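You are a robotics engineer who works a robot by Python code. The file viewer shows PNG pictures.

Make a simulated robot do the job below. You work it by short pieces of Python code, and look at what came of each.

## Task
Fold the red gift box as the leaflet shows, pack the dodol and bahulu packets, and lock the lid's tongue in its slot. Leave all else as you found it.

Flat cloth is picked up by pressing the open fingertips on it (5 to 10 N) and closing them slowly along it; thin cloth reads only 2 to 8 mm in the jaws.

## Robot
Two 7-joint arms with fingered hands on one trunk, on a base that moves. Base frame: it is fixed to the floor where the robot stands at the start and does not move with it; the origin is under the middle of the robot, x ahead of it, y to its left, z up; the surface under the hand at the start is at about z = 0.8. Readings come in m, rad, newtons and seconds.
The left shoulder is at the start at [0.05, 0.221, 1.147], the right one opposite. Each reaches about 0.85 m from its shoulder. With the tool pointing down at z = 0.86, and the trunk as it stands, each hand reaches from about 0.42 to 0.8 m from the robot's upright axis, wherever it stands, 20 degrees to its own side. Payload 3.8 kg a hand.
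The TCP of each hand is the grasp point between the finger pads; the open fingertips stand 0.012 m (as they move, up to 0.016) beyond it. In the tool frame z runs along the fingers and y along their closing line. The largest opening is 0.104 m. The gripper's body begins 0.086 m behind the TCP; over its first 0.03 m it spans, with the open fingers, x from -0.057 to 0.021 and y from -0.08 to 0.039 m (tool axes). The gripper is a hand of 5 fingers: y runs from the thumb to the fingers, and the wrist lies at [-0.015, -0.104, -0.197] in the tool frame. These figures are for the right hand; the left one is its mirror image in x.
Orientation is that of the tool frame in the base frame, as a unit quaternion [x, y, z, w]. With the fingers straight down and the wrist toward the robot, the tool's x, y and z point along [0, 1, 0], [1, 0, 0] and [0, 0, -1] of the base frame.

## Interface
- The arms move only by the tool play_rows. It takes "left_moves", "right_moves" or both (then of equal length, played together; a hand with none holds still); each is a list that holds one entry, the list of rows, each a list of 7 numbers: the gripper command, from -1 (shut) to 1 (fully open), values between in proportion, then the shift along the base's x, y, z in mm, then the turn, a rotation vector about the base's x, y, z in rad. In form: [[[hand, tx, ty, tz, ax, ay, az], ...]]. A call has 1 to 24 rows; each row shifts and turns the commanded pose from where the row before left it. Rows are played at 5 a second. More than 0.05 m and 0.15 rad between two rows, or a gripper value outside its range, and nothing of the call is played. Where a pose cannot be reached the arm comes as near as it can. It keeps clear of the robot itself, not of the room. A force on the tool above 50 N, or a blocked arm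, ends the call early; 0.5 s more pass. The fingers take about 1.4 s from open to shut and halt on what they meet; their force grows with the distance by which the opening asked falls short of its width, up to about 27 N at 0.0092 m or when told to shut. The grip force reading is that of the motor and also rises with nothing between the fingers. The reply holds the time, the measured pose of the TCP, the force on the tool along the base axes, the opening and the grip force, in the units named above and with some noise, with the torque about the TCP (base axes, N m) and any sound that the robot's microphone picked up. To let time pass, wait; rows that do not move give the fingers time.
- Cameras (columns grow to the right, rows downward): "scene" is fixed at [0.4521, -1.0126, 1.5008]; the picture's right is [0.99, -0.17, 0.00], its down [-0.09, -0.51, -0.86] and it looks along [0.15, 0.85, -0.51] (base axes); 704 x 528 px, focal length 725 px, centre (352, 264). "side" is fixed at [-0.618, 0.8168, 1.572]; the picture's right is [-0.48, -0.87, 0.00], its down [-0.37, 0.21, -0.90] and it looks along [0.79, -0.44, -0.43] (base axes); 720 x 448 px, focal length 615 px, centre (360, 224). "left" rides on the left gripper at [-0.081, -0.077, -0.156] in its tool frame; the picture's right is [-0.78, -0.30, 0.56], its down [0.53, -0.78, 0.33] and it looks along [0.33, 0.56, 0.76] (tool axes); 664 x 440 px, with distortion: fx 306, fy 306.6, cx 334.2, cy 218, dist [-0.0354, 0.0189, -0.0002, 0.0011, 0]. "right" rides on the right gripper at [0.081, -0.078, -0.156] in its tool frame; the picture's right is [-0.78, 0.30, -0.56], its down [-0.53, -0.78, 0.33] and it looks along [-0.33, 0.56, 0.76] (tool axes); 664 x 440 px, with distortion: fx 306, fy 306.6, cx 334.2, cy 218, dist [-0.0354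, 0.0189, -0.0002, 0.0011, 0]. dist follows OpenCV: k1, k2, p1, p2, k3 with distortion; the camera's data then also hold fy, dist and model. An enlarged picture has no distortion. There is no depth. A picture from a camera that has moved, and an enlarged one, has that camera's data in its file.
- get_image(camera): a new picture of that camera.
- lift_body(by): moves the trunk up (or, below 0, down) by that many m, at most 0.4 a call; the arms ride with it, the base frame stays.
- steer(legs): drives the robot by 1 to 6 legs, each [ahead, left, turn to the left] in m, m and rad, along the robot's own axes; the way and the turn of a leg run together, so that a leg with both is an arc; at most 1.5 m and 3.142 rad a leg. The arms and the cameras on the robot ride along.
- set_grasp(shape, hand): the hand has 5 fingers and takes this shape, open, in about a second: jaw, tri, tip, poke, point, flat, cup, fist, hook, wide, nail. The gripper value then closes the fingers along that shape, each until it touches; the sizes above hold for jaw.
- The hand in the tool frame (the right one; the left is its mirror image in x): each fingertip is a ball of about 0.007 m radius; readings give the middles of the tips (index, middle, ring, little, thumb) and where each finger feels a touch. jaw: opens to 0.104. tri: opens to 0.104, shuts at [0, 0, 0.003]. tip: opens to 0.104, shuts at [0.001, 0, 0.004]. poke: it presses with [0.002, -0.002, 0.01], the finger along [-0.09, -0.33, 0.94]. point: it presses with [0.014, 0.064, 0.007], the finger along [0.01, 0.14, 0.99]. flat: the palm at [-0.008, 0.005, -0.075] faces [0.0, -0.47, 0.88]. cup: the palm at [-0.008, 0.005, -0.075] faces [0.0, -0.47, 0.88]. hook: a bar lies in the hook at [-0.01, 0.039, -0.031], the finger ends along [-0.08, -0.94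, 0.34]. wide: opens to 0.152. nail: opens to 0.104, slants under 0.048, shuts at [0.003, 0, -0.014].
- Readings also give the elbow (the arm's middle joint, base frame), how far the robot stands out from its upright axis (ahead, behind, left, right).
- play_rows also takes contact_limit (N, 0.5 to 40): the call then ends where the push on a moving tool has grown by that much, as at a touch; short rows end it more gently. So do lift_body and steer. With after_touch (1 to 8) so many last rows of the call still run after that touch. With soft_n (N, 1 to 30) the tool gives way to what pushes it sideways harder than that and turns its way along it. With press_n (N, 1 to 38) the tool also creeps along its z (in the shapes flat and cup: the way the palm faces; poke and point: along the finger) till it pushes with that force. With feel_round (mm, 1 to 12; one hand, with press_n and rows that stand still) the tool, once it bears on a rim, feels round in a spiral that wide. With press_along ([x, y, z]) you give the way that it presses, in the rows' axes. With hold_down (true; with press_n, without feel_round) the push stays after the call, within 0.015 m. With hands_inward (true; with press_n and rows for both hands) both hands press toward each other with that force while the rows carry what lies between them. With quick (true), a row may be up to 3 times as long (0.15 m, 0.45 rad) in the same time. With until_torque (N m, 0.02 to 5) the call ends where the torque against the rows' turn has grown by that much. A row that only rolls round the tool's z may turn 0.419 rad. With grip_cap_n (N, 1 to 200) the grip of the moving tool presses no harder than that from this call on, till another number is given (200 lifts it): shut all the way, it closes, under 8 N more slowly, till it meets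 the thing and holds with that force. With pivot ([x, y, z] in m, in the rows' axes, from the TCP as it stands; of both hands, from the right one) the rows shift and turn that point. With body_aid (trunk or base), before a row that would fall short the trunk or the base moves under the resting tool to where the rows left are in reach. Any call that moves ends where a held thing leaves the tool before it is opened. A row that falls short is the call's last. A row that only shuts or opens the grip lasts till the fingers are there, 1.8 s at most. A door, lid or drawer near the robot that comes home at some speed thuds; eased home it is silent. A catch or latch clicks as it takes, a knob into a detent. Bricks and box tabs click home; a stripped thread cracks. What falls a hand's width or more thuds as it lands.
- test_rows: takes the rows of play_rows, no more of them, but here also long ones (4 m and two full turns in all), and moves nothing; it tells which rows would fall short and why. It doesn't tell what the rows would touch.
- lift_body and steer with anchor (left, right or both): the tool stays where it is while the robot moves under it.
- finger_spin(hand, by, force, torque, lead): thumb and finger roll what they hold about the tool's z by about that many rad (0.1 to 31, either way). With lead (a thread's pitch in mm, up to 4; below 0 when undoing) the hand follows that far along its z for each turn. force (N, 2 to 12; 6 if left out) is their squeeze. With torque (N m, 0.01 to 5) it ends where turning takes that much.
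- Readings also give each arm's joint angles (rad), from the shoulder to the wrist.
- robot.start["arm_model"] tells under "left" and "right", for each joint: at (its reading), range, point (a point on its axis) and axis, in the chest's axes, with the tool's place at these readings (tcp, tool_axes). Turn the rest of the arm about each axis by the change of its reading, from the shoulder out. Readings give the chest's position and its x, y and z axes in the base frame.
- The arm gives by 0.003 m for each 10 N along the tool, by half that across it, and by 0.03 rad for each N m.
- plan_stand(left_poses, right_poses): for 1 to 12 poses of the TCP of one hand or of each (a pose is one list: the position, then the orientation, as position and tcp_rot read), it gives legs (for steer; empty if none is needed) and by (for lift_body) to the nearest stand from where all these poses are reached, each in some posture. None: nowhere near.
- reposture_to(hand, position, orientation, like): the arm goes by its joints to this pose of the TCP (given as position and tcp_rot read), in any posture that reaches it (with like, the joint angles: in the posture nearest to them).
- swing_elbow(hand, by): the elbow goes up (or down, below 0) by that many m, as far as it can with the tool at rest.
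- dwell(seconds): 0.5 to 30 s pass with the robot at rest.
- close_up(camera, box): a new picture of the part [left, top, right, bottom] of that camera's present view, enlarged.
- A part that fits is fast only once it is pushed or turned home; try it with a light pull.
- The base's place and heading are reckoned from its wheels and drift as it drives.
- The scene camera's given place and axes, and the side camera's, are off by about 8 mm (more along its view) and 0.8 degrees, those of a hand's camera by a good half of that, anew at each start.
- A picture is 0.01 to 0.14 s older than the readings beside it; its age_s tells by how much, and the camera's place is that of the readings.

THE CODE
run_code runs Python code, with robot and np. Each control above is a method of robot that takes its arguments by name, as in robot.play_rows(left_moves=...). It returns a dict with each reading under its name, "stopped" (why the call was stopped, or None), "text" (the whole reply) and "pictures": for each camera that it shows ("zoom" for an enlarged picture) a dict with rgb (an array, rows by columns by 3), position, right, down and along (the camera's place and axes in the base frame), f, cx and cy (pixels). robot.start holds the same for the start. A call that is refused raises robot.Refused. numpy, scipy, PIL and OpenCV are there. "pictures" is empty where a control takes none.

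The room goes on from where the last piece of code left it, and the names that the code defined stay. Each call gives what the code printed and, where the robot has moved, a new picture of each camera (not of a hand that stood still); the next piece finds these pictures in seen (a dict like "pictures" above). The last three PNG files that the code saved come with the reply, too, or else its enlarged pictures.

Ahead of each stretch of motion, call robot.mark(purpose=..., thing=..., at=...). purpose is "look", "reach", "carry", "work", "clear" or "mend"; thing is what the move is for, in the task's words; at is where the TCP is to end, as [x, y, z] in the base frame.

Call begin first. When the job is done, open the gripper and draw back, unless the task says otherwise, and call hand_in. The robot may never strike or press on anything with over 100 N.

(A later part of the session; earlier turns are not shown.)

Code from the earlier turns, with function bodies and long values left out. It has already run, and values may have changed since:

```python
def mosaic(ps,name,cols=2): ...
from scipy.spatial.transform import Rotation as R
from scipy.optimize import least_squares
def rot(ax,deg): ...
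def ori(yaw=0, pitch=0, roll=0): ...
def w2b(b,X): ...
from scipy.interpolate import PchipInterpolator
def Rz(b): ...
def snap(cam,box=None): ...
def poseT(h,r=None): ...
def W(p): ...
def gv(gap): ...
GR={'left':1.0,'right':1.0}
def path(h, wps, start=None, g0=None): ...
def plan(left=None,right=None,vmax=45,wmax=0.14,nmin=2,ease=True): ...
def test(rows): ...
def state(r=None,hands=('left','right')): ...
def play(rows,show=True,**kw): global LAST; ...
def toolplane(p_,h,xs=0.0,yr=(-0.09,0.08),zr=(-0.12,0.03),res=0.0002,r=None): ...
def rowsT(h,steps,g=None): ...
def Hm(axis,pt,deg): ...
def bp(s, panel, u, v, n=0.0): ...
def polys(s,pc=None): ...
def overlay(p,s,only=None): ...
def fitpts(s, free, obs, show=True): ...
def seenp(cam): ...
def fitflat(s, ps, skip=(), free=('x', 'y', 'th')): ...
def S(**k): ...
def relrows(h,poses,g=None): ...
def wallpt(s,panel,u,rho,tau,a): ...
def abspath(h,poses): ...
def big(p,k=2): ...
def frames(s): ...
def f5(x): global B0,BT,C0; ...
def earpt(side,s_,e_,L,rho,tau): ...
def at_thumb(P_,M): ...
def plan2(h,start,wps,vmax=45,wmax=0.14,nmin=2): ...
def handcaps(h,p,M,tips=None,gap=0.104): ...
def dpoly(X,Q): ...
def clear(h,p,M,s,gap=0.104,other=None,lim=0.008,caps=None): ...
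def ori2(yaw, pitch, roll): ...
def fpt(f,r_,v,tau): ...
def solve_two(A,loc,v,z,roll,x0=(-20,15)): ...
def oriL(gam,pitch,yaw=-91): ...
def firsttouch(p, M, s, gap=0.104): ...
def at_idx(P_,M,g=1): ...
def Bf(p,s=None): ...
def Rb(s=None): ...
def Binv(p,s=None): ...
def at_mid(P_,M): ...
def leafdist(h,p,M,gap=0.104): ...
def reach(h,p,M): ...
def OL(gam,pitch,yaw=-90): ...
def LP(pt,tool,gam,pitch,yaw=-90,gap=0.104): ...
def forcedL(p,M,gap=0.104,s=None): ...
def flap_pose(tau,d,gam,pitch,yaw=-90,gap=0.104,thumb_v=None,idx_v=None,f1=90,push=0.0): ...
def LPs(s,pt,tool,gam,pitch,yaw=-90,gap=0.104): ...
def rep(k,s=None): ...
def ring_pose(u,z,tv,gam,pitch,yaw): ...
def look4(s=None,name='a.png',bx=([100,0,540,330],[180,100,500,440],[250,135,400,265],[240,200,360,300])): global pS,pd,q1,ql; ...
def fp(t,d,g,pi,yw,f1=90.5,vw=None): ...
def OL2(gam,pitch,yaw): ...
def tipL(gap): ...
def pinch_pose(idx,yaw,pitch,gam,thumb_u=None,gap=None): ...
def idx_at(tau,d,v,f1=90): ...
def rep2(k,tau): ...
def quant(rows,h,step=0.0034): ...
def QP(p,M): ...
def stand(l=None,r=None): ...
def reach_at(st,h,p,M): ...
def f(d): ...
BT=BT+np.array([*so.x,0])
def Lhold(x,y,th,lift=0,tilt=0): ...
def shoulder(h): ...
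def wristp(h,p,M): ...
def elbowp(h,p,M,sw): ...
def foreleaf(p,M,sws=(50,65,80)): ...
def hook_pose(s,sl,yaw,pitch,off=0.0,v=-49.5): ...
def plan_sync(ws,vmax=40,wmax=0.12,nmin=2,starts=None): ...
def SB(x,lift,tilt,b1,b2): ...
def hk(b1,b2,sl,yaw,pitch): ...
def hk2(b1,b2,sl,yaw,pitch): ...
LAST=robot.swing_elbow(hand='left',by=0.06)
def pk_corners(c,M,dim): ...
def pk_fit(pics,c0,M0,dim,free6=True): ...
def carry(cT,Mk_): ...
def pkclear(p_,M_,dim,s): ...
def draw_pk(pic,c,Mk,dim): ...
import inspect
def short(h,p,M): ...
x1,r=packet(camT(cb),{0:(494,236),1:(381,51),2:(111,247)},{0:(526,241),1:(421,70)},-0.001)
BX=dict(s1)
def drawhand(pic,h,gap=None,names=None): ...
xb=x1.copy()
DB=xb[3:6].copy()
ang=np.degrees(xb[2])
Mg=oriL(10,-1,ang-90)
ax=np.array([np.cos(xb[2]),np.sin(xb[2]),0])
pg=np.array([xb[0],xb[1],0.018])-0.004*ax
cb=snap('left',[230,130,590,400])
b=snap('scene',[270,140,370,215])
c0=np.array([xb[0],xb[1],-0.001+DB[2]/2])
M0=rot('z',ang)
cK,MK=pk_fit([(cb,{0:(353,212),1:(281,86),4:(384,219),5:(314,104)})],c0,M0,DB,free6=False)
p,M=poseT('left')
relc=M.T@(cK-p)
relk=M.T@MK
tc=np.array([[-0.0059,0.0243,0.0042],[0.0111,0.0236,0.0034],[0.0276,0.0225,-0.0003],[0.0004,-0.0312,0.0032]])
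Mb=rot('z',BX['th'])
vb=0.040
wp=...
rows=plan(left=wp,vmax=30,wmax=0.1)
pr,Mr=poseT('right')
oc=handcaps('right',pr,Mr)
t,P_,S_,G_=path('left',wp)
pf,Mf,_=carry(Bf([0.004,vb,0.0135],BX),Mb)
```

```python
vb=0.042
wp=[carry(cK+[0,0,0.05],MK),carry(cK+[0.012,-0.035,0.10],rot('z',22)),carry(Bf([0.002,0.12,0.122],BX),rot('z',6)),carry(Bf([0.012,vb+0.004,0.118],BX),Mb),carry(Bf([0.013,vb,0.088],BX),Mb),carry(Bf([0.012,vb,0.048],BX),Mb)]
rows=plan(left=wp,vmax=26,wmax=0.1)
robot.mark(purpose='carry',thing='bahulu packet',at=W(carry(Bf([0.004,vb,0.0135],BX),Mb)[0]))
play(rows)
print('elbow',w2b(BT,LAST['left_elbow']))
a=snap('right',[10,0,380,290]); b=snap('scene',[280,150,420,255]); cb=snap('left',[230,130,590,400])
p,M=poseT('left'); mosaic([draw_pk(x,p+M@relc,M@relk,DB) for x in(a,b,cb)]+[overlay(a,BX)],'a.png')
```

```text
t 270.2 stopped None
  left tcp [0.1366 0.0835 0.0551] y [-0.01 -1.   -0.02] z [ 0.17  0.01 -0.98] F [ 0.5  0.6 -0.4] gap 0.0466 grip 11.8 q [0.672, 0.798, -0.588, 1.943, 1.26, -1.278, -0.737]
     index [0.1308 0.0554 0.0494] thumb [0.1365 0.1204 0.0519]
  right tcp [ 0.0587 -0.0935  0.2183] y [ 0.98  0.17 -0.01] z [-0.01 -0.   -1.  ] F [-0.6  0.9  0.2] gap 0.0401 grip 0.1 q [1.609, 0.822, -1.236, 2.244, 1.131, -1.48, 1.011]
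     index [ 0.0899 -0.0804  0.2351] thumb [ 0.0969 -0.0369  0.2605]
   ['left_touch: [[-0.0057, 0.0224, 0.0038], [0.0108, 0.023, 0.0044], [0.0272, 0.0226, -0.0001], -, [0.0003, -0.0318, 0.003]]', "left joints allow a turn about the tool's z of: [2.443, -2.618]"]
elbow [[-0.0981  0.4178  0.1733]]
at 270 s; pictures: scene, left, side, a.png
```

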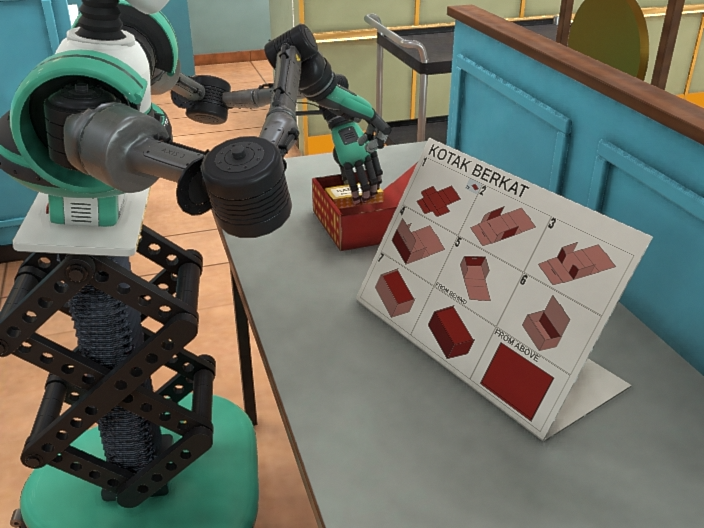

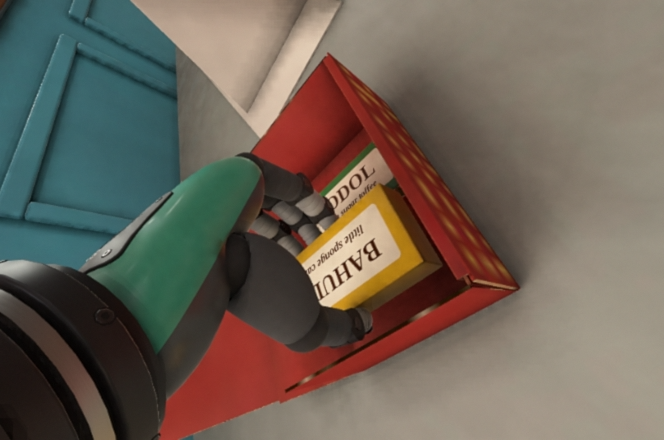

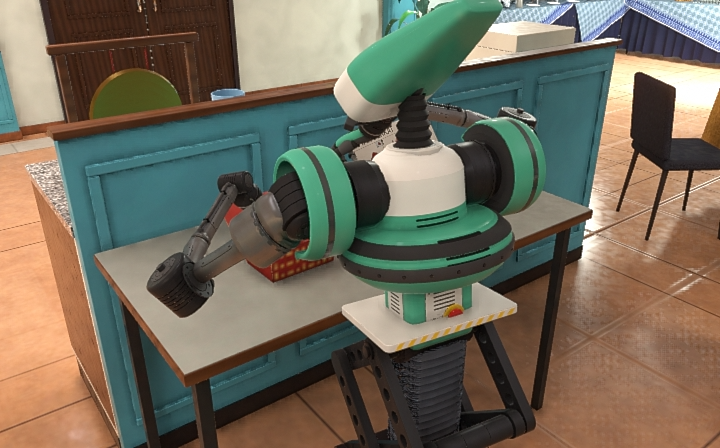

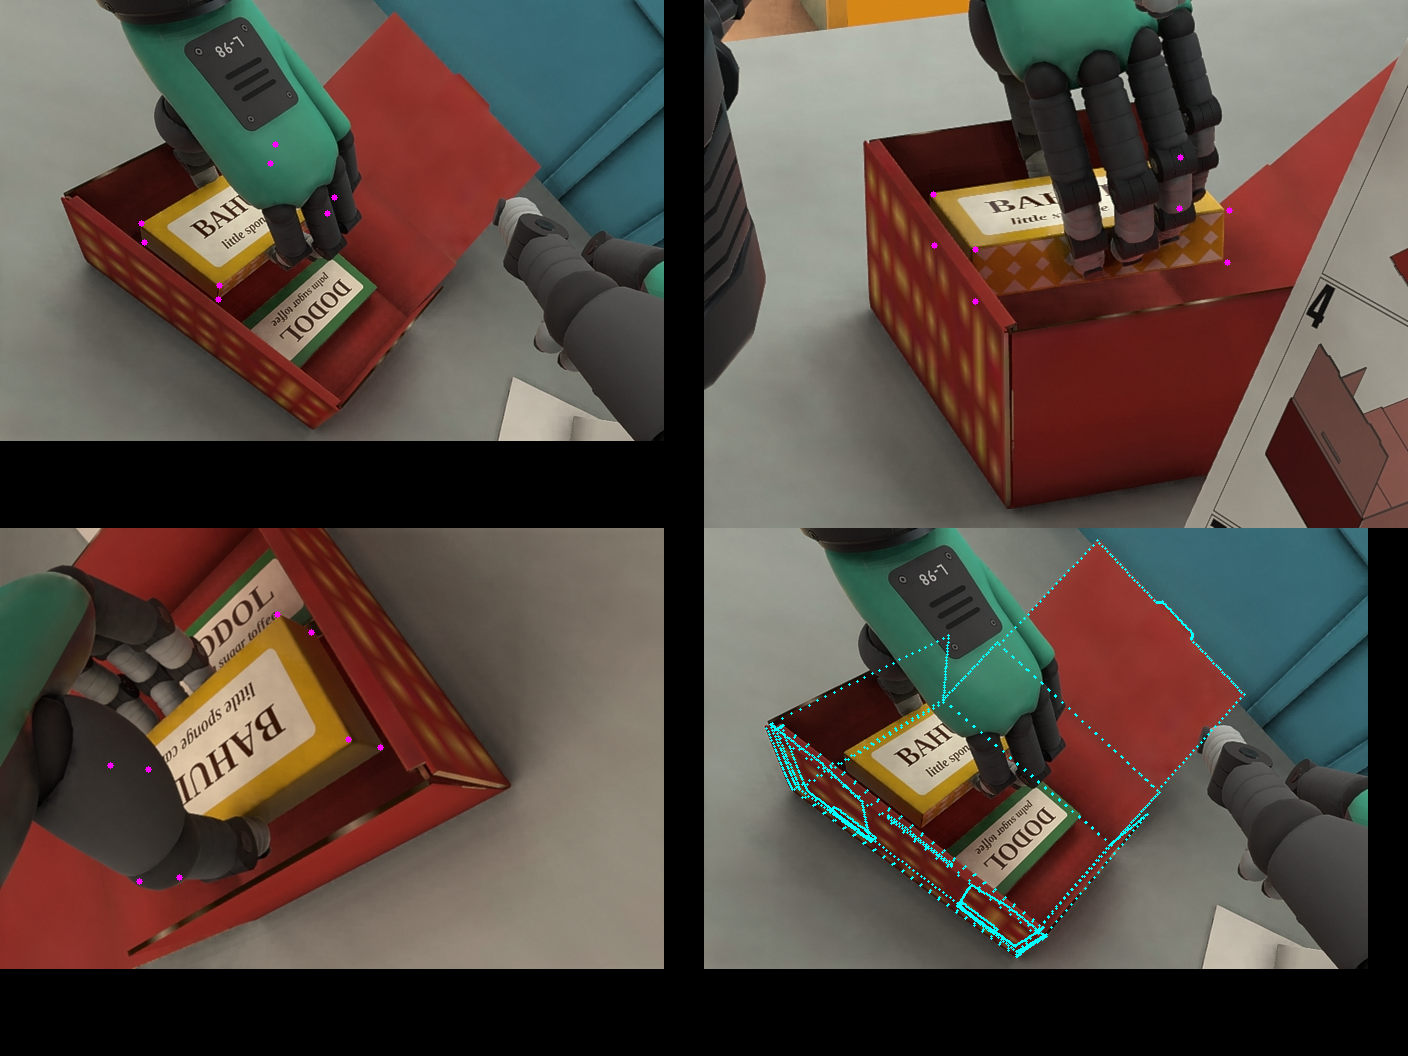

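```python
wp=[carry(Bf([0.0055,vb,0.028],BX),Mb),carry(Bf([0.0045,vb,0.0195],BX),Mb),carry(Bf([0.0045,vb,0.0115],BX),Mb)]
rows=plan(left=wp,vmax=7,ease=False)
robot.mark(purpose='carry',thing='bahulu packet',at=W(wp[-1][0]))
play(rows,contact_limit=2.5)
print('elbow',w2b(BT,LAST['left_elbow']))
a=snap('right',[10,0,380,290]); b=snap('scene',[280,150,420,255]); cb=snap('left',[230,130,590,400])
p,M=poseT('left'); print(Binv(p+M@relc,BX)); mosaic([draw_pk(x,p+M@relc,M@relk,DB) for x in(a,b,cb)]+[overlay(a,BX)],'a.png')
```

```text
t 272.7 stopped stopped in row 6 (left hand): the force on the tool changed by as much as was asked; the commanded pose now lies on the row's line, as far along as the tool got
  left tcp [0.1261 0.0849 0.0199] y [-0.01 -1.   -0.02] z [ 0.17  0.01 -0.98] F [-1.1 -0.2  1.6] gap 0.0468 grip 12.3 q [0.597, 0.806, -0.609, 1.937, 1.222, -1.203, -0.77]
     index [0.1203 0.0568 0.0142] thumb [0.1266 0.1227 0.0174]
  right tcp [ 0.0586 -0.0934  0.2183] y [ 0.98  0.17 -0.01] z [-0.01 -0.   -1.  ] F [ 0.2  0.6 -0.5] gap 0.0401 grip 0.1 q [1.609, 0.822, -1.236, 2.244, 1.131, -1.48, 1.011]
     index [ 0.0898 -0.0803  0.2352] thumb [ 0.0968 -0.0369  0.2607]
   ['left_touch: [[-0.0061, 0.0229, 0.0035], [0.011, 0.0254, 0.0033], [0.0268, 0.0232, 0.0002], -, [0.0005, -0.0325, 0.0019]]', "left joints allow a turn about the tool's z of: [2.618, -2.793]", "stopped in row 6 (left hand): the force on the tool changed by as much as was asked; the commanded pose now lies on the row's line, as far along as the tool got"]
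elbow [[-0.1165  0.4259  0.1654]]
[0.0028 0.0424 0.0128]
at 273 s; pictures: scene, left, side, a.png
```

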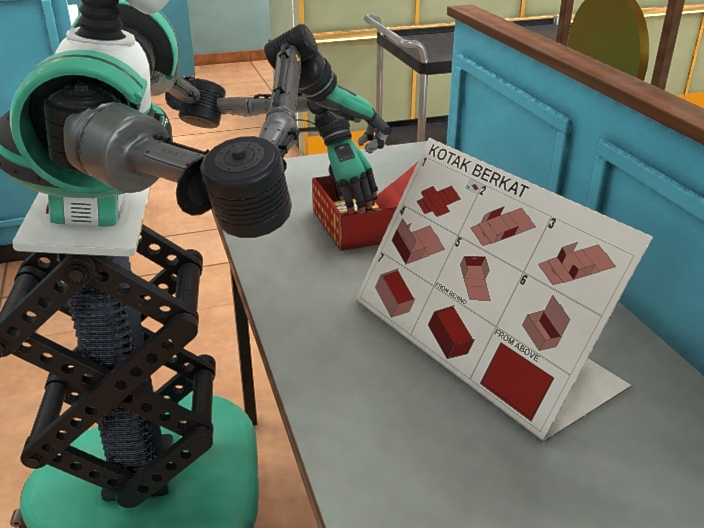

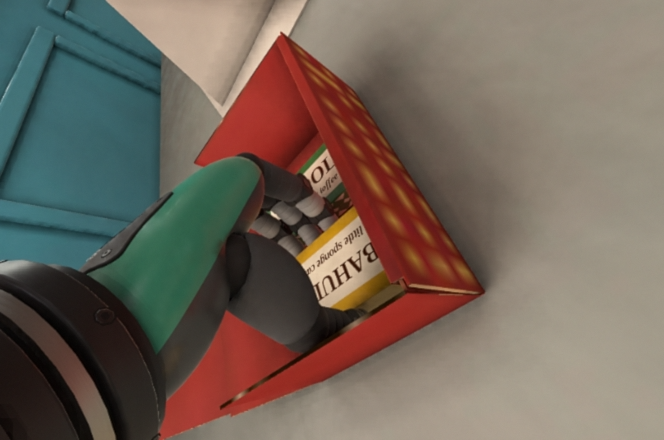

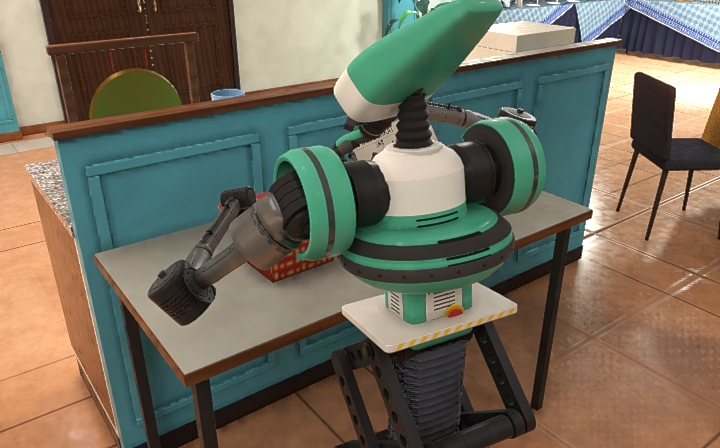

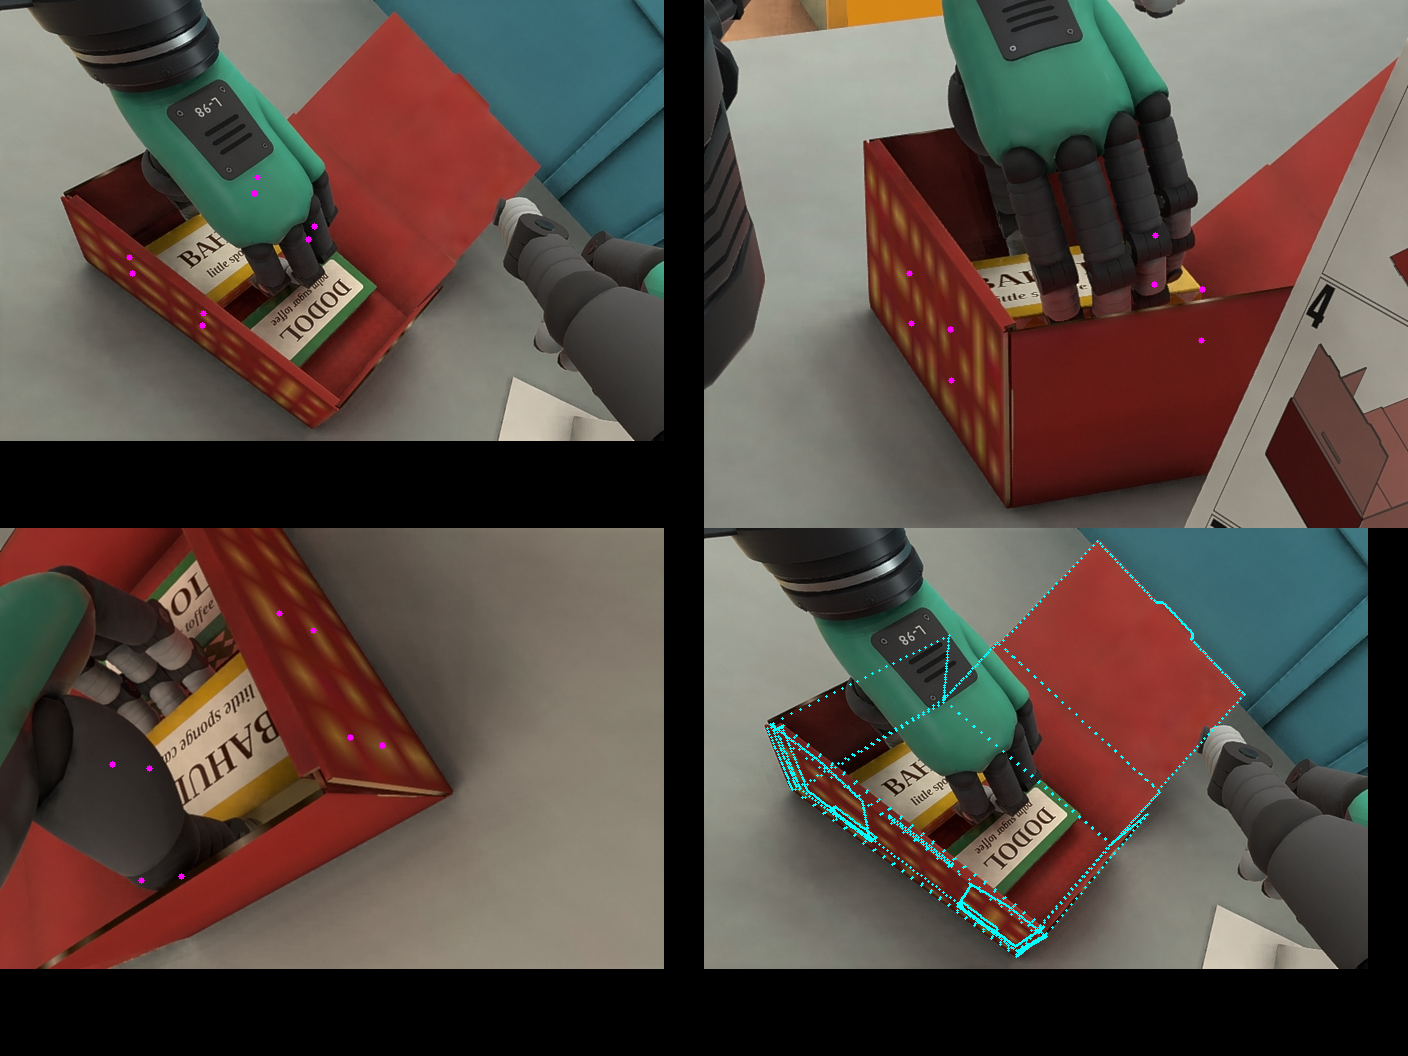

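```python
def handcaps(h,p,M,tips=None,gap=0.104):
    k=(0.104-gap)/2
    th=[(0,-0.0593+k,0.002,.0078),(0,-0.056+k*.78,-0.019,.010),(0.001,-0.045+k*.45,-0.048,.0115),(0.003,-0.034+k*.2,-0.072,.017),(0.003,-0.028,-0.088,.014)]
    fi=[[(0.006,0.0585-k,0.003,.007),(0.009,0.059-k*.39,-0.031,.0088),(0.011,0.034,-0.072,.0105)],
        [(-0.011,0.0594-k,0.004,.007),(-0.010,0.065-k*.39,-0.036,.009),(-0.009,0.036,-0.080,.0105)],
        [(-0.028,0.060-k,0.0,.007),(-0.028,0.061-k*.39,-0.040,.0088),(-0.028,0.033,-0.082,.0105)],
        [(-0.043,0.057-k*.9,-0.019,.0065),(-0.044,0.053-k*.4,-0.050,.008),(-0.046,0.026,-0.084,.009)]]
    caps=[('thumb%d'%i,th[i],th[i+1]) for i in range(4)]
    for n,f in zip(['index','middle','ring','little'],fi): caps+=[(n+str(i),f[i],f[i+1]) for i in range(2)]
    for x in(0.008,-0.012,-0.03,-0.044): caps.append(('palm',(x,0.024,-0.082,.014),(x*0.8-0.003,-0.035,-0.118,.019)))
    caps.append(('wrist',(-0.015,-0.058,-0.151,.036),(-0.015,-0.104,-0.197,.045)))
    caps.append(('cam',(0.085,-0.085,-0.166,.019),(0.085,-0.086,-0.167,.019))); caps.append(('bracket',(0.081,-0.085,-0.168,.008),(0.01,-0.08,-0.17,.008)))
    sg=np.array([-1,1,1]) if h=='left' else np.ones(3); out=[]
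    for n,a,b_ in caps:
        a=np.array(a);b_=np.array(b_); m=max(2,int(np.linalg.norm(a[:3]-b_[:3])/0.004))
        for t in np.linspace(0,1,m):
            c=a+t*(b_-a); out.append((n,p+M@(c[:3]*sg),c[3]))
    return out
for pit in (-10,0,10): print(pit, ori(10,pit)[:,2].round(2))
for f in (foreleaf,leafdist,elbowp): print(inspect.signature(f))
def tip_pose(tipB,yaw,pitch,gap):
    M=ori(yaw+BX['th'],pitch); k=(0.104-gap)/2
    return (Bf(tipB,BX)-M@np.array([0.006,0.0585-k,0.003]),M,gv(gap))
for pit in (0,-5,-10,-15,-20):
  for yaw in (5,12):
    p_,M_,_=tip_pose([0.232,0.0,0.085],yaw,pit,0.066)
    print(pit,yaw,p_.round(3),reach('right',p_,M_).split('\n')[0][:150])
print('R elbow',w2b(BT,LAST['right_elbow']))
mosaic([drawhand(b,'left'),drawhand(a,'left')],'a.png')
```

```text
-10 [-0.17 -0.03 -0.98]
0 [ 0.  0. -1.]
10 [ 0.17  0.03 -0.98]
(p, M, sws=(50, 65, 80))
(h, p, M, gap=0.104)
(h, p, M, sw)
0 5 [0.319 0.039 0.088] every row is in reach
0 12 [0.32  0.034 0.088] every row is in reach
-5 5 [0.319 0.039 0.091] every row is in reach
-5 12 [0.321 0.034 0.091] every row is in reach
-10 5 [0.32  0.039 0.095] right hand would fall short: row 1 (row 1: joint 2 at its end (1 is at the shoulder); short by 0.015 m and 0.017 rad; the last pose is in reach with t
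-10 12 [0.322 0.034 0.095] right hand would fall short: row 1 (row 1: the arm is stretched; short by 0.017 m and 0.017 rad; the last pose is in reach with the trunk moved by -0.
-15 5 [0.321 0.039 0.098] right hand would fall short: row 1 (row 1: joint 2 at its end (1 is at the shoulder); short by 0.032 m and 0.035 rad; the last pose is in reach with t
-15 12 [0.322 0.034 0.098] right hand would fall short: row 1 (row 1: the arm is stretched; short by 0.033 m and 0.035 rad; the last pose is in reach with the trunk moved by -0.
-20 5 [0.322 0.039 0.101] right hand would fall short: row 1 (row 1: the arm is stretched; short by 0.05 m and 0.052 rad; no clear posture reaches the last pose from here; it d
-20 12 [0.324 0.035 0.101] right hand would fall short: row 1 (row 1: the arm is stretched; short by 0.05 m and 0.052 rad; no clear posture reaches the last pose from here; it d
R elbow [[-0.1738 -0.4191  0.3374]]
at 273 s; pictures: scene, side, a.png
```

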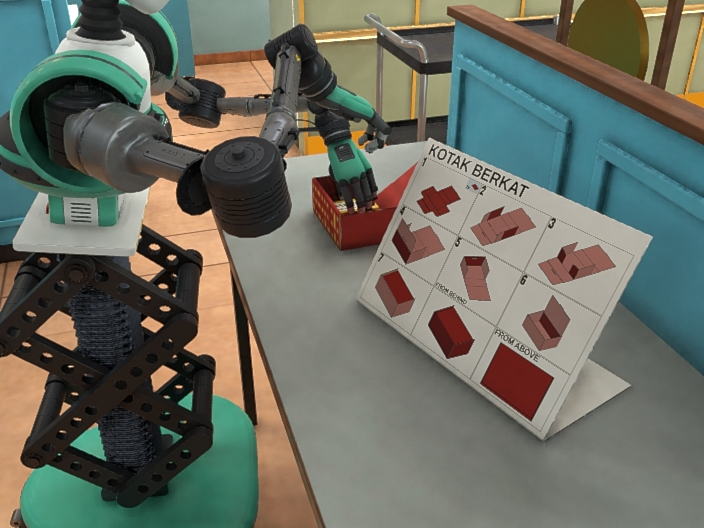

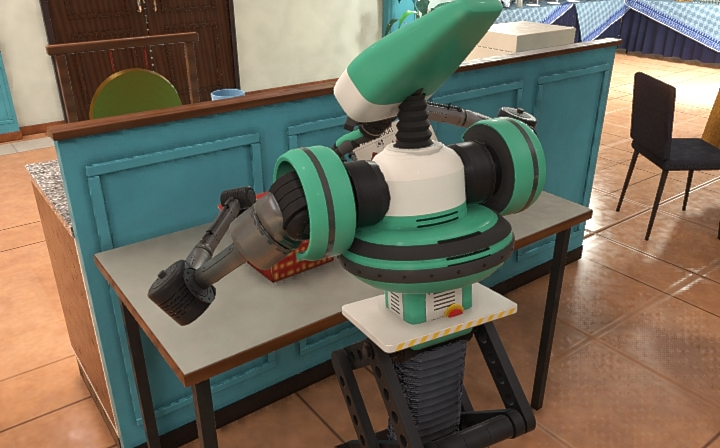

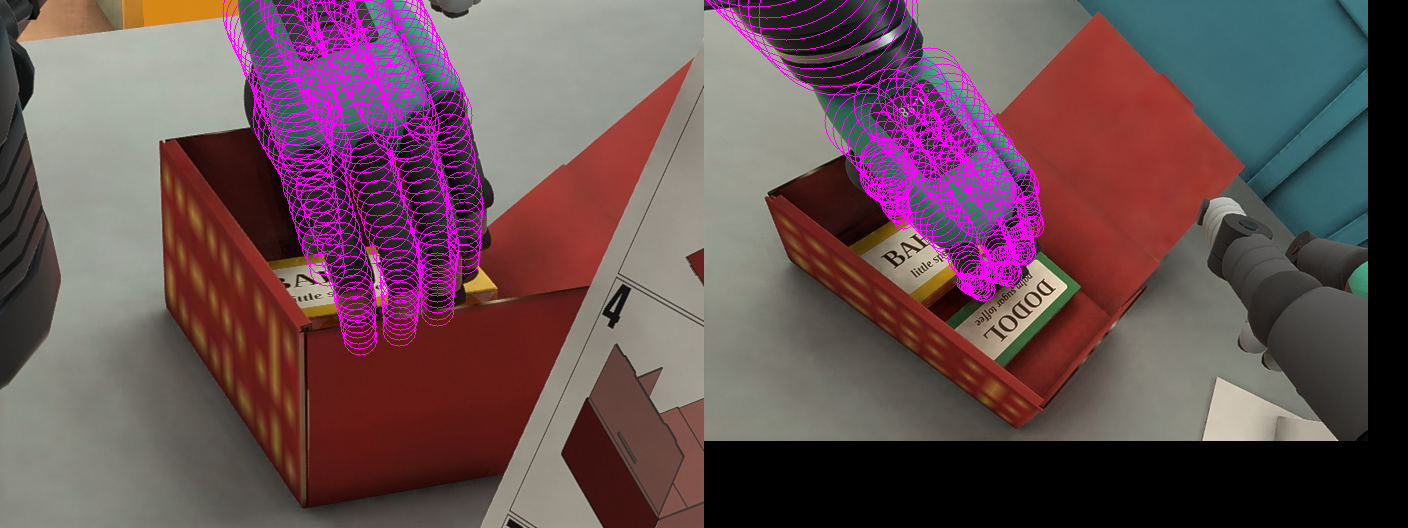

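```python
import math
def chain(b1,b2):
    H=np.array([64+66*math.cos(b1),1+66*math.sin(b1)]); e=np.array([math.cos(b1+b2),math.sin(b1+b2)]); return H,e
def simlid(pth,mu=1.0,k1=0.1,k2=0.1,keep=0.39,Lt=124.4,N=500,b10=35.6,b20=0.7,verbose=False):
    # pth: rows (u,z,gap,pitch) of the fingertip centre, mm
    pth=np.array(pth,float); t=np.r_[0,np.cumsum(np.linalg.norm(np.diff(pth[:,:2],axis=0),axis=1))]
    P=PchipInterpolator(t,pth); b=np.radians([b10,b20]); mg=0.12
    def grav(b):
        c1=math.cos(b[0]); c2=math.cos(b[0]+b[1]); return np.array([-(0.066*c1*(mg+0.03)+0.06*c2*mg),-0.06*c2*mg])
    K=np.array([k1,k2]); r=b-grav(b)/K; r0=r.copy(); ft=0; prev=None; out=[]
    def contact(b,q):
        H,e=chain(*b); k=(104-q[2])/2; a=math.radians(q[3]); ca,sa=math.cos(a),math.sin(a)
        d=np.array([(62-k*.39)-(59-k),37.0]); d=np.array([ca*d[0]-sa*d[1],sa*d[0]+ca*d[1]])
        A=q[:2]; B=A+d; E=H+Lt*e; cands=[]
        s=np.clip((A-H)@e,0,Lt); X=H+s*e; v=X-A; cands.append((np.linalg.norm(v)-7.8,X,v/np.linalg.norm(v),s,A))
        w=np.clip((E-A)@d/(d@d),0,1.5); Y=A+w*d; v=E-Y; cands.append((np.linalg.norm(v)-7.8-1.5*w,E,v/np.linalg.norm(v),Lt,Y))
        return min(cands,key=lambda c:c[0]),H
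    qp=P(0)
    for tt in np.linspace(0,t[-1],N):
        q=P(tt); dq=(q-qp)[:2]; qp=q
        def tot(bn):
            (g,X,n,s,Y),H=contact(bn,q); fn=max(0,-g)*1.5; tg=np.array([-n[1],n[0]])
            H0,e0=chain(*b); X0=H0+s*e0; f=ft+1.5*((dq-(X-X0))@tg); f=np.clip(f,-mu*fn,mu*fn); F=fn*n+f*tg
            cr=lambda a_,b_:a_[0]*b_[1]-a_[1]*b_[0]
            T=np.array([cr(X-[64,1],F),cr(X-H,F)])/1000+grav(bn)-K*(bn-r)-0.15*(bn-b)
            T[0]-=20*max(0,bn[0]-math.radians(90.5))
            return T,f,F,s,fn
        sol=least_squares(lambda x:tot(x)[0],b+1e-5,x_scale=0.01,xtol=1e-10); T,f,F,s,fn=tot(sol.x); b=sol.x; ft=f
        r=np.maximum(r,keep*b) if True else r; r[0]=max(r0[0],min(r[0],keep*b[0]))
        H,e=chain(*b); out.append((q[0],q[1],*np.degrees(b),s,*F,f/max(fn,1e-6),*(H+124.4*e)))
    return np.array(out)
def tipfor(b1,b2,d):
    H,e=chain(*np.radians([b1,b2])); return H+d*e+7.8*np.array([e[1],-e[0]])
for x in [(50,15,95),(60,25,92),(70,38,89),(78,52,86),(82,68,84),(84,80,82),(84,90,81)]: print(x,tipfor(*x).round(0))
pth=[(232,82,66,0),(217,84,66,0),(200,100,66,0),(178,119,70,0),(146,137,80,0),(108,149,92,0),(66,149,104,0),(28,138,104,0),(5,114,104,0),(-5,97,104,0)]
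np.set_printoptions(linewidth=200)
for mu,k1,k2 in[(1,.1,.1),(.5,.1,.1),(1,.1,.05),(1,.06,.12)]:
    o=simlid(pth,mu,k1,k2,N=400); print(mu,k1,k2); print(o[39::40].round(1))
```

```text
(50, 15, 95) [154. 134.]
(60, 25, 92) [113. 149.]
(70, 38, 89) [ 66. 150.]
(78, 52, 86) [ 28. 136.]
(82, 68, 84) [  4. 115.]
(84, 80, 82) [-6. 97.]
(84, 90, 81) [-9. 83.]
1 0.1 0.1
[[207.9  91.   38.1   2.3 124.4  -0.1  -0.    1.  210.7 122.3]
 [187.6 111.3  44.1   6.6 124.4  -0.2  -0.1   1.  190.2 143.2]
 [164.9 127.4  50.1  11.  124.4  -0.2  -0.1   1.  166.5 160.5]
 [139.8 139.7  55.2  17.1 124.4  -0.2  -0.1   0.7 139.4 173.7]
 [113.  148.7  62.3  20.9  90.8  -0.3  -0.1   0.3 109.4 183. ]
 [ 85.2 149.   66.2  32.3  87.5  -0.3  -0.4   0.9  72.3 184.4]
 [ 57.3 148.2  75.6  34.9  86.1  -0.4  -0.2   0.   36.8 181.5]
 [ 30.4 139.2  82.   43.5  84.1  -0.4  -0.3   0.1   0.9 167.6]
 [ 10.  120.7  83.5  60.2  81.6  -0.2  -0.8   0.4 -28.9 140.2]
 [ -5.   97.   86.   76.8  79.2   0.1  -1.    0.4 -50.3 103.5]]
0.5 0.1 0.1
[[207.9  91.   38.1   2.3 124.4  -0.   -0.    0.5 210.7 122.4]
 [187.6 111.3  44.2   6.4 124.4  -0.1  -0.    0.5 190.2 143.2]
 [164.9 127.4  50.3  10.6 124.4  -0.2  -0.    0.5 166.5 160.6]
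 [139.8 139.7  55.7  16.4 124.4  -0.2   0.    0.2 139.5 173.9]
 [113.  148.7  61.9  21.5  90.9  -0.3  -0.1   0.5 109.3 182.8]
 [ 85.2 149.   68.   29.3  86.6  -0.3  -0.2   0.5  72.9 185.6]
 [ 57.3 148.2  77.3  32.1  85.2  -0.4   0.   -0.4  37.1 182.7]
 [ 30.4 139.2  83.5  41.2  83.1  -0.4  -0.2  -0.1   0.8 168.9]
 [ 10.  120.7  84.7  58.6  80.5  -0.2  -0.8   0.4 -29.6 141.1]
 [ -5.   97.   87.1  75.6  78.    0.   -1.    0.3 -51.4 104. ]]
1 0.1 0.05
[[207.9  91.   37.6   3.1 124.4  -0.1  -0.    1.  210.7 122.3]
 [187.6 111.3  42.1   9.6 124.4  -0.1  -0.    0.6 190.1 142.9]
 [164.9 127.4  46.4  16.6 124.4  -0.1  -0.1   1.  166.1 159.5]
 [139.8 139.7  51.3  22.9 124.4  -0.1   0.1  -0.3 139.1 172.2]
 [113.  148.7  57.9  28.1  92.5  -0.2   0.2  -0.8 107.5 181. ]
 [ 85.2 149.   61.3  40.1  90.4  -0.2   0.   -0.3  71.  180.8]
 [ 57.3 148.2  68.7  45.8  90.8  -0.3   0.1  -1.   36.4 175.7]
 [ 30.4 139.2  74.   55.5  90.6  -0.4   0.   -1.    3.  160.4]
 [ 10.  120.7  76.5  69.7  88.6  -0.4  -0.2  -0.6 -24.  134.4]
 [ -5.   97.   79.7  84.3  86.3  -0.4  -0.4  -0.5 -43.7 100.3]]
1 0.06 0.12
[[207.9  91.   38.5   1.7 124.4  -0.1  -0.    1.  210.7 122.4]
 [187.6 111.3  45.8   4.1 124.4  -0.1  -0.    1.  190.3 143.4]
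 [164.9 127.4  53.1   6.5 124.4  -0.1  -0.1   1.  166.6 161.1]
 [139.8 139.7  60.6   9.  124.4  -0.2  -0.1   1.  139.7 175.1]
 [113.  148.7  67.6  12.4 124.4  -0.2  -0.1   1.  110.7 184.6]
 [ 85.2 149.   76.   15.6  83.8  -0.2  -0.2   1.   76.4 189.4]
 [ 57.3 148.2  85.3  18.4  82.   -0.2  -0.1   0.3  39.8 187.6]
 [ 30.4 139.2  90.6  29.4  79.   -0.4  -0.1  -0.2   1.2 174.8]
 [ 10.  120.7  90.5  49.8  75.4   0.1  -1.1   1.  -32.4 146.4]
 [ -5.   97.   90.9  70.7  74.   -1.4  -0.7  -1.  -55.1 106.2]]
at 273 s; pictures: none, as the robot has not moved
```

```python
def backstop(v,z,gam,yaw,gap,pitch=0,space=0.001):
    M=oriL(gam,pitch,yaw+BX['th']); cs=handcaps('left',np.zeros(3),M,gap=gap)
    Rb_=rot('z',BX['th']); X=np.array([Rb_.T@c[1] for c in cs]); rr=np.array([c[2] for c in cs]); nm=[c[0] for c in cs]
    k=(0.104-gap)/2; ring=Rb_.T@M@np.array([0.028,0.06-k,0]); off=np.array([0,v,z])-ring
    ok=(X[:,2]+off[2])<0.085; i=np.argmax(np.where(ok,X[:,0]+rr,-9)); off[0]=-0.0640-space-(X[i,0]+rr[i])
    return (Bf(off,BX),M,gv(gap)),nm[i],(X[i]+off).round(3)
VR=-0.004; YR=10
def Rp(u,z,gap=104,v=None,pitch=0): return tip_pose([u/1000,VR if v is None else v,z/1000],YR,pitch,gap/1000)
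for v,z,gam,yaw,gap in[(0.03,0.04,30,-90,0.062),(0.03,0.035,30,-95,0.062),(0.035,0.035,20,-90,0.062),(0.03,0.03,35,-90,0.062)]:
    Lp,n,x=backstop(v,z,gam,yaw,gap); print((v,z,gam,yaw),Lp[0].round(3),n,x,reach('left',Lp[0],Lp[1]).split('\n')[0][:120])
    print('   ',clear('left',Lp[0],Lp[1],BX,gap=gap,lim=0.012))
    oc=handcaps('left',Lp[0],Lp[1],gap=gap)
    for q in[(28,138),(5,114),(-5,97),(-9,80),(-18,73)]:
        p_,M_,_=Rp(*q); print('      ',q,{k:v_ for k,v_ in clear('right',p_,M_,BX,other=oc,lim=0.02).items() if 'other' in k})
for q in pth+[(-18,73,104,0)]:
    p_,M_,_=Rp(q[0],q[1],q[2]); print(q,p_.round(3),foreleaf(p_,M_),leafdist('right',p_,M_),reach('right',p_,M_).split('\n')[0][:100])
```

```text
(0.03, 0.04, 30, -90) [0.026 0.114 0.026] little0 [-0.072  0.031  0.064] every row is in reach
    {'little0/front': 1, 'ring0/front': 4, 'little0/strip': 6, 'little0/inner': 6, 'little0/eL': 6, 'ring0/inner': 9, 'ring0/eL': 9}
       (28, 138) {}
       (5, 114) {}
       (-5, 97) {}
       (-9, 80) {}
       (-18, 73) {}
(0.03, 0.035, 30, -95) [0.029 0.116 0.021] little0 [-0.072  0.031  0.059] every row is in reach
    {'little0/front': 1, 'ring0/front': 4, 'little0/inner': 6, 'little0/eL': 6, 'little0/strip': 8, 'index0/table': 8, 'ring0/inner': 9, 'ring0/eL': 9, 'thumb0/table': 11}
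       (28, 138) {}
       (5, 114) {}
       (-5, 97) {}
       (-9, 80) {}
       (-18, 73) {}
(0.035, 0.035, 20, -90) [0.02  0.119 0.025] little0 [-0.072  0.036  0.058] every row is in reach
    {'little0/front': 1, 'little0/eL': 4, 'little0/strip': 6, 'little0/inner': 6, 'ring0/front': 8, 'ring0/eL': 11}
       (28, 138) {}
       (5, 114) {}
       (-5, 97) {}
       (-9, 80) {}
       (-18, 73) {}
(0.03, 0.03, 35, -90) [0.029 0.114 0.014] little0 [-0.072  0.031  0.054] every row is in reach
    {'little0/front': 1, 'index0/table': 1, 'ring0/front': 2, 'thumb0/table': 5, 'little0/inner': 6, 'ring0/eL': 6, 'little0/eL': 6, 'ring0/inner': 7, 'middle0/table': 10, 'little0/strip': 11}
       (28, 138) {}
       (5, 114) {}
       (-5, 97) {}
       (-9, 80) {}
       (-18, 73) {}
(232, 82, 66, 0) [0.32  0.031 0.085] [91, 87, 86] ('wrist', 132) every row is in reach
(217, 84, 66, 0) [0.305 0.031 0.087] [89, 85, 84] ('wrist', 129) every row is in reach
(200, 100, 66, 0) [0.288 0.031 0.103] [92, 88, 87] ('wrist', 129) every row is in reach
(178, 119, 70, 0) [0.264 0.03  0.122] [100, 96, 96] ('wrist', 133) every row is in reach
(146, 137, 80, 0) [0.227 0.029 0.14 ] [116, 113, 114] ('wrist', 141) every row is in reach
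(108, 149, 92, 0) [0.183 0.028 0.152] [135, 136, 138] ('palm', 139) every row is in reach
(66, 149, 104, 0) [0.135 0.026 0.152] [146, 160, 164] ('palm', 147) every row is in reach
(28, 138, 104, 0) [0.097 0.026 0.141] [155, 171, 183] ('palm', 155) every row is in reach
(5, 114, 104, 0) [0.074 0.026 0.117] [162, 176, 188] ('palm', 160) every row is in reach
(-5, 97, 104, 0) [0.064 0.026 0.1  ] [166, 178, 188] ('palm', 163) every row is in reach
(-18, 73, 104, 0) [0.051 0.026 0.076] [172, 180, 188] ('palm', 167) every row is in reach
at 273 s; pictures: scene, side
```

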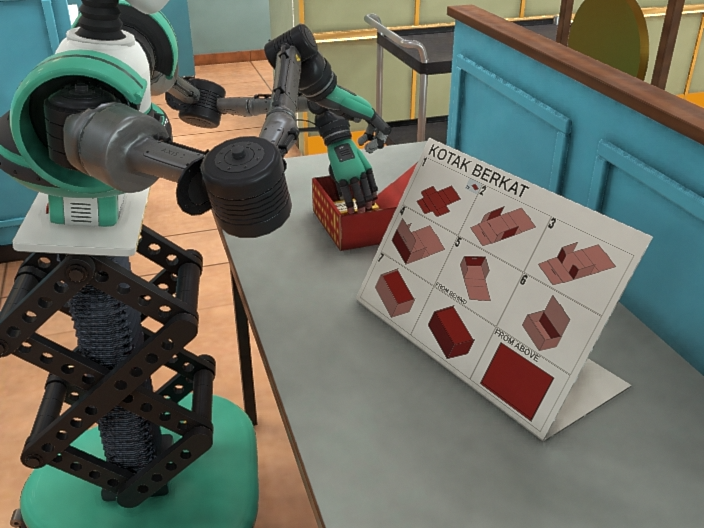

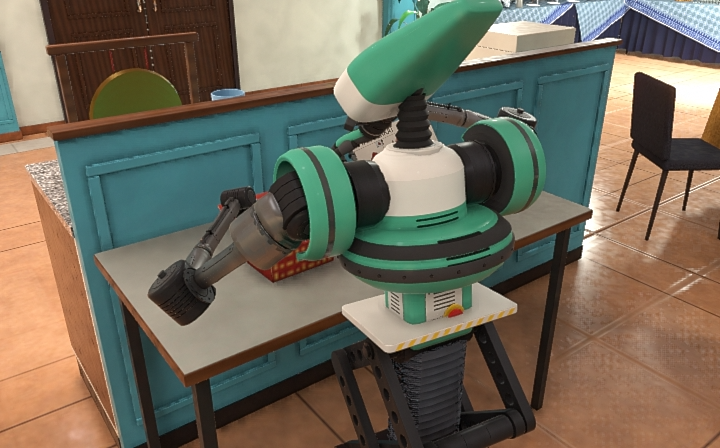

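```python
gL=0.062
Lb,n,x=backstop(0.025,0.036,25,-90,gL); print(Lb[0],n,x,clear('left',Lb[0],Lb[1],BX,gap=gL,lim=0.012))
p,M=poseT('left'); pr,Mr=poseT('right'); g=gv(gL)
Lw=[(p+[0.002,-0.001,0.045],M,g),(p+[-0.003,-0.001,0.09],M,g),(np.array([0.065,0.095,0.118]),oriL(17,0,-90),g),(Lb[0]+[-0.012,0,0.07],oriL(23,0,-90),g),(Lb[0]+[-0.012,0,0.022],Lb[1],g),(Lb[0]+[-0.006,0,0],Lb[1],g)]
Rw=[(pr+[0.02,0.0,0],Mr,1.0),(np.array([0.125,-0.085,0.215]),Mr,gv(0.095)),(np.array([0.21,-0.045,0.205]),Mr,gv(0.085)),(np.array([0.295,0.012,0.172]),Mr,gv(0.072)),Rp(237,128,66),Rp(237,92,66)]
G0=dict(GR); GR['left']=g
rows=plan_sync({'left':Lw,'right':Rw},vmax=36); GR.update(G0); print(len(rows['left']))
def walk(rows):
    st={h:poseT(h) for h in rows}; out=[]
    Rt=rot('z',0)
    for i in range(len(list(rows.values())[0])):
        for h in rows:
            r=rows[h][i]; p_,M_=st[h]
            o=w2b(BT,np.zeros(3))[0]; A=np.array([w2b(BT,e)[0]-o for e in np.eye(3)]).T
            st[h]=(p_+A@np.array(r[1:4])/1000,R.from_rotvec(A@np.array(r[4:7])).as_matrix()@M_)
        out.append({h:st[h]+((rows[h][i][0]+1)*0.052,) for h in rows})
    return out
for s_ in walk(rows):
    l,r=s_['left'],s_['right']; oc=handcaps('right',r[0],r[1],gap=r[2])
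    print(l[0].round(3),clear('left',l[0],l[1],BX,gap=l[2],other=oc,lim=0.012),'|',r[0].round(3),clear('right',r[0],r[1],BX,gap=r[2],lim=0.014),min(foreleaf(r[0],r[1])))
test(rows)
```

```text
[0.0227 0.1094 0.0242] little0 [-0.072  0.026  0.06 ] {'little0/front': 1, 'ring0/front': 6, 'little0/inner': 6, 'little0/strip': 7, 'little0/eL': 9, 'ring0/inner': 11, 'index0/table': 12}
14
[0.127 0.085 0.031] {'thumb1/sL': 4, 'thumb0/sL': 4, 'thumb2/sL': 8} | [ 0.061 -0.093  0.218] {} 206
[0.128 0.084 0.057] {'thumb1/sL': 5, 'thumb0/sL': 5} | [ 0.074 -0.093  0.218] {} 196
[0.127 0.084 0.092] {} | [ 0.099 -0.091  0.217] {} 176
[0.121 0.084 0.111] {} | [ 0.132 -0.083  0.214] {} 152
[0.105 0.087 0.115] {} | [ 0.16  -0.072  0.212] {} 133
[0.082 0.091 0.117] {} | [ 0.188 -0.057  0.208] {} 119
[0.062 0.096 0.118] {} | [ 0.215 -0.042  0.204] {} 109
[0.042 0.101 0.115] {} | [ 0.241 -0.026  0.197] {} 104
[0.022 0.106 0.108] {} | [ 0.266 -0.008  0.188] {} 98
[0.011 0.109 0.097] {} | [0.289 0.008 0.176] {} 96
[0.011 0.109 0.078] {} | [0.311 0.022 0.158] {} 97
[0.011 0.109 0.047] {} | [0.325 0.031 0.132] {} 97
[0.014 0.109 0.03 ] {'little0/front': 10} | [0.325 0.031 0.107] {'index0/lid': 13} 91
[0.017 0.109 0.024] {'little0/front': 7, 'index0/table': 12} | [0.325 0.031 0.095] {'thumb0/lid': 10} 89
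14 rows: left hand would fall short: row 9, 10 (row 9: joint 4 at its end (1 is at the shoulder); short by 0.008 m and 0.017 rad; another posture of the arm reaches the last pose; with body_aid the robot looks for a place from which the rows are in reach)
left fingertips at the last pose, as now bent (base frame): [[0.58, 0.302, 0.818], [0.595, 0.304, 0.826], [0.608, 0.306, 0.836], [0.615, 0.312, 0.853], [0.575, 0.367, 0.822]]
right fingertips at the last pose, as now bent (base frame): [[0.925, 0.317, 0.914], [0.934, 0.301, 0.907], [0.935, 0.282, 0.912], [0.931, 0.262, 0.927], [0.925, 0.36, 0.939]]
at 273 s; pictures: scene, side
```

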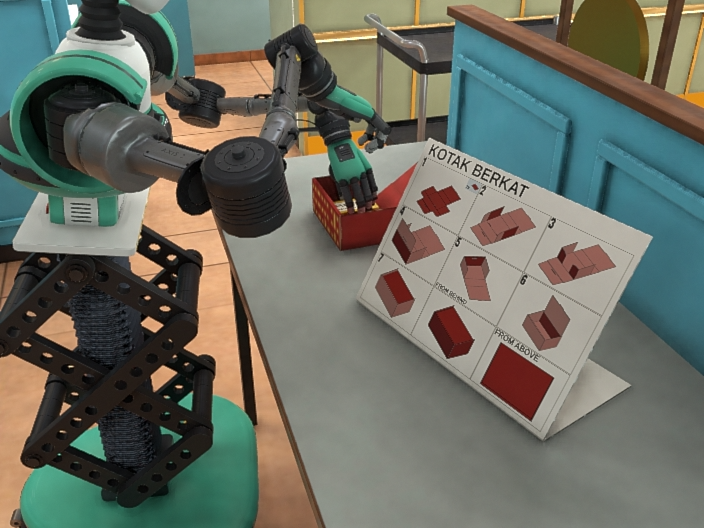

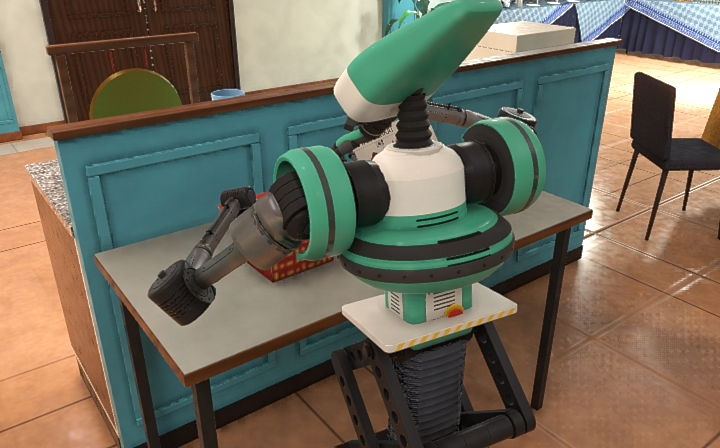

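```python
Lb,n,x=backstop(0.025,0.036,20,-90,gL); print(Lb[0],n,x)
Lw=[(p+[0.002,-0.001,0.045],M,g),(p+[-0.003,-0.001,0.09],M,g),(np.array([0.065,0.095,0.116]),oriL(10,0,-90),g),(Lb[0]+[-0.012,0,0.07],oriL(11,0,-90),g),(Lb[0]+[-0.012,0,0.022],oriL(17,0,-90),g),(Lb[0]+[-0.007,0,0],Lb[1],g)]
GR['left']=g
rows=plan_sync({'left':Lw,'right':Rw},vmax=34); GR.update(G0); print(len(rows['left']))
for s_ in walk(rows):
    l,r=s_['left'],s_['right']; oc=handcaps('right',r[0],r[1],gap=r[2])
    print(l[0].round(3),clear('left',l[0],l[1],BX,gap=l[2],other=oc,lim=0.014),'|',r[0].round(3),clear('right',r[0],r[1],BX,gap=r[2],lim=0.014))
test(rows)
```

```text
[0.0197 0.1094 0.0264] little0 [-0.072  0.026  0.059]
15
[0.127 0.085 0.03 ] {'thumb1/sL': 4, 'thumb0/sL': 4, 'thumb2/sL': 8} | [ 0.061 -0.093  0.218] {}
[0.128 0.084 0.054] {'thumb1/sL': 5, 'thumb0/sL': 5} | [ 0.072 -0.093  0.218] {}
[0.127 0.084 0.086] {'thumb0/sL': 10} | [ 0.094 -0.092  0.218] {}
[0.123 0.084 0.11 ] {} | [ 0.125 -0.085  0.215] {}
[0.112 0.086 0.113] {} | [ 0.151 -0.076  0.213] {}
[0.091 0.089 0.115] {} | [ 0.177 -0.063  0.21 ] {}
[0.07  0.094 0.116] {} | [ 0.203 -0.049  0.206] {}
[0.052 0.098 0.115] {} | [ 0.227 -0.035  0.201] {}
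[0.032 0.103 0.112] {} | [ 0.251 -0.019  0.194] {}
[0.015 0.107 0.105] {} | [ 0.274 -0.003  0.185] {}
[0.008 0.109 0.097] {} | [0.294 0.011 0.173] {}
[0.008 0.109 0.075] {} | [0.314 0.024 0.154] {}
[0.008 0.109 0.047] {'little0/front': 12, 'little0/strip': 12} | [0.325 0.031 0.13 ] {}
[0.011 0.109 0.032] {'little0/front': 10, 'little0/strip': 12} | [0.325 0.031 0.106] {'index0/lid': 13}
[0.013 0.109 0.026] {'little0/front': 8, 'little0/strip': 12, 'little0/inner': 13} | [0.325 0.031 0.095] {'thumb0/lid': 10}
15 rows: every row is in reach
left fingertips at the last pose, as now bent (base frame): [[0.575, 0.301, 0.821], [0.591, 0.304, 0.827], [0.605, 0.306, 0.836], [0.614, 0.312, 0.852], [0.571, 0.366, 0.824]]
right fingertips at the last pose, as now bent (base frame): [[0.925, 0.317, 0.914], [0.934, 0.301, 0.907], [0.935, 0.282, 0.912], [0.931, 0.262, 0.927], [0.925, 0.361, 0.939]]
at 273 s; pictures: scene, side
```

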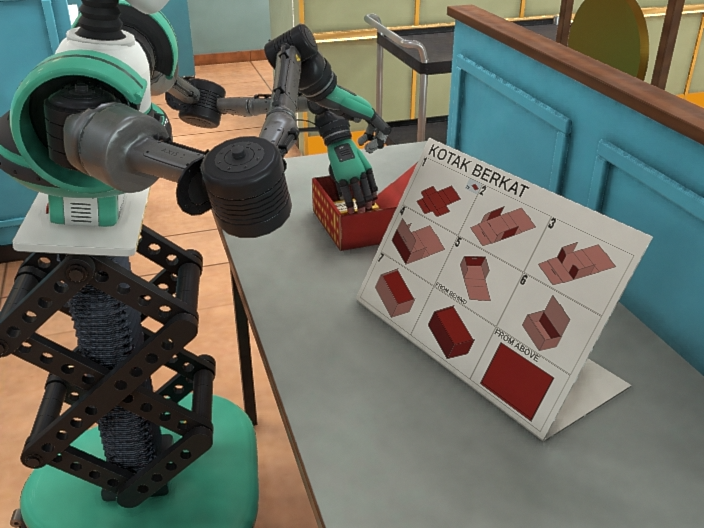

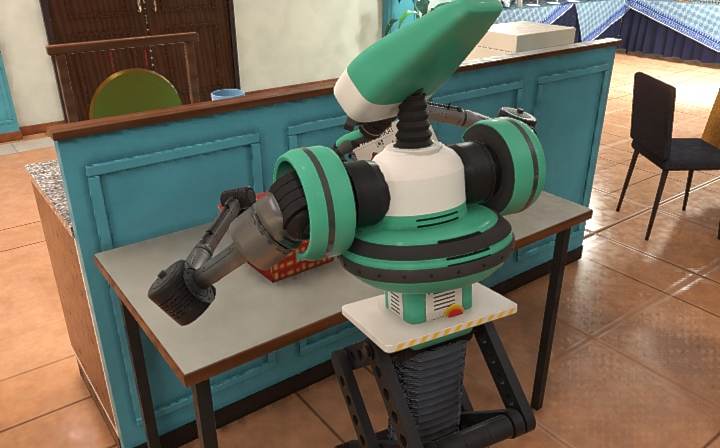

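```python
robot.mark(purpose='reach',thing='lid of the gift box',at=W(Rw[-1][0]))
LAST=robot.set_grasp(shape='jaw',hand='right'); GR['right']=1.0
robot.mark(purpose='clear',thing='bahulu packet',at=W(Lw[1][0]))
play({'left':[[g,0,0,0,0,0,0]]})
a=snap('right',[10,0,380,290]); cb=snap('left',[230,130,590,400]); mosaic([a,cb],'a.png')
```

```text
t 275.1 stopped None
  left tcp [0.1261 0.0847 0.0198] y [-0.01 -1.   -0.01] z [ 0.17  0.01 -0.98] F [0.3 0.8 0.8] gap 0.0673 grip 0.0 q [0.595, 0.806, -0.609, 1.937, 1.222, -1.201, -0.77]
     index [0.121  0.0463 0.014 ] thumb [0.127  0.1268 0.0178]
  right tcp [ 0.0586 -0.0934  0.2183] y [ 0.98  0.17 -0.01] z [-0.01 -0.   -1.  ] F [-0.3  0.3 -0.2] gap 0.1037 grip 0.0 q [1.609, 0.822, -1.236, 2.244, 1.131, -1.48, 1.011]
     index [ 0.1143 -0.0767  0.2143] thumb [-0.0008 -0.1038  0.2171]
   ['left_mean force: [0.12, -0.17, 0.58]', 'left_touch: [-, [0.0093, 0.0537, 0.0006], -, -, [-0.0007, -0.056, -0.0183]]', 'right_mean force: [0.11, 0.1, -0.12]', "left joints allow a turn about the tool's z of: [2.793, -2.793]"]
at 275 s; pictures: scene, right, left, side, a.png
```

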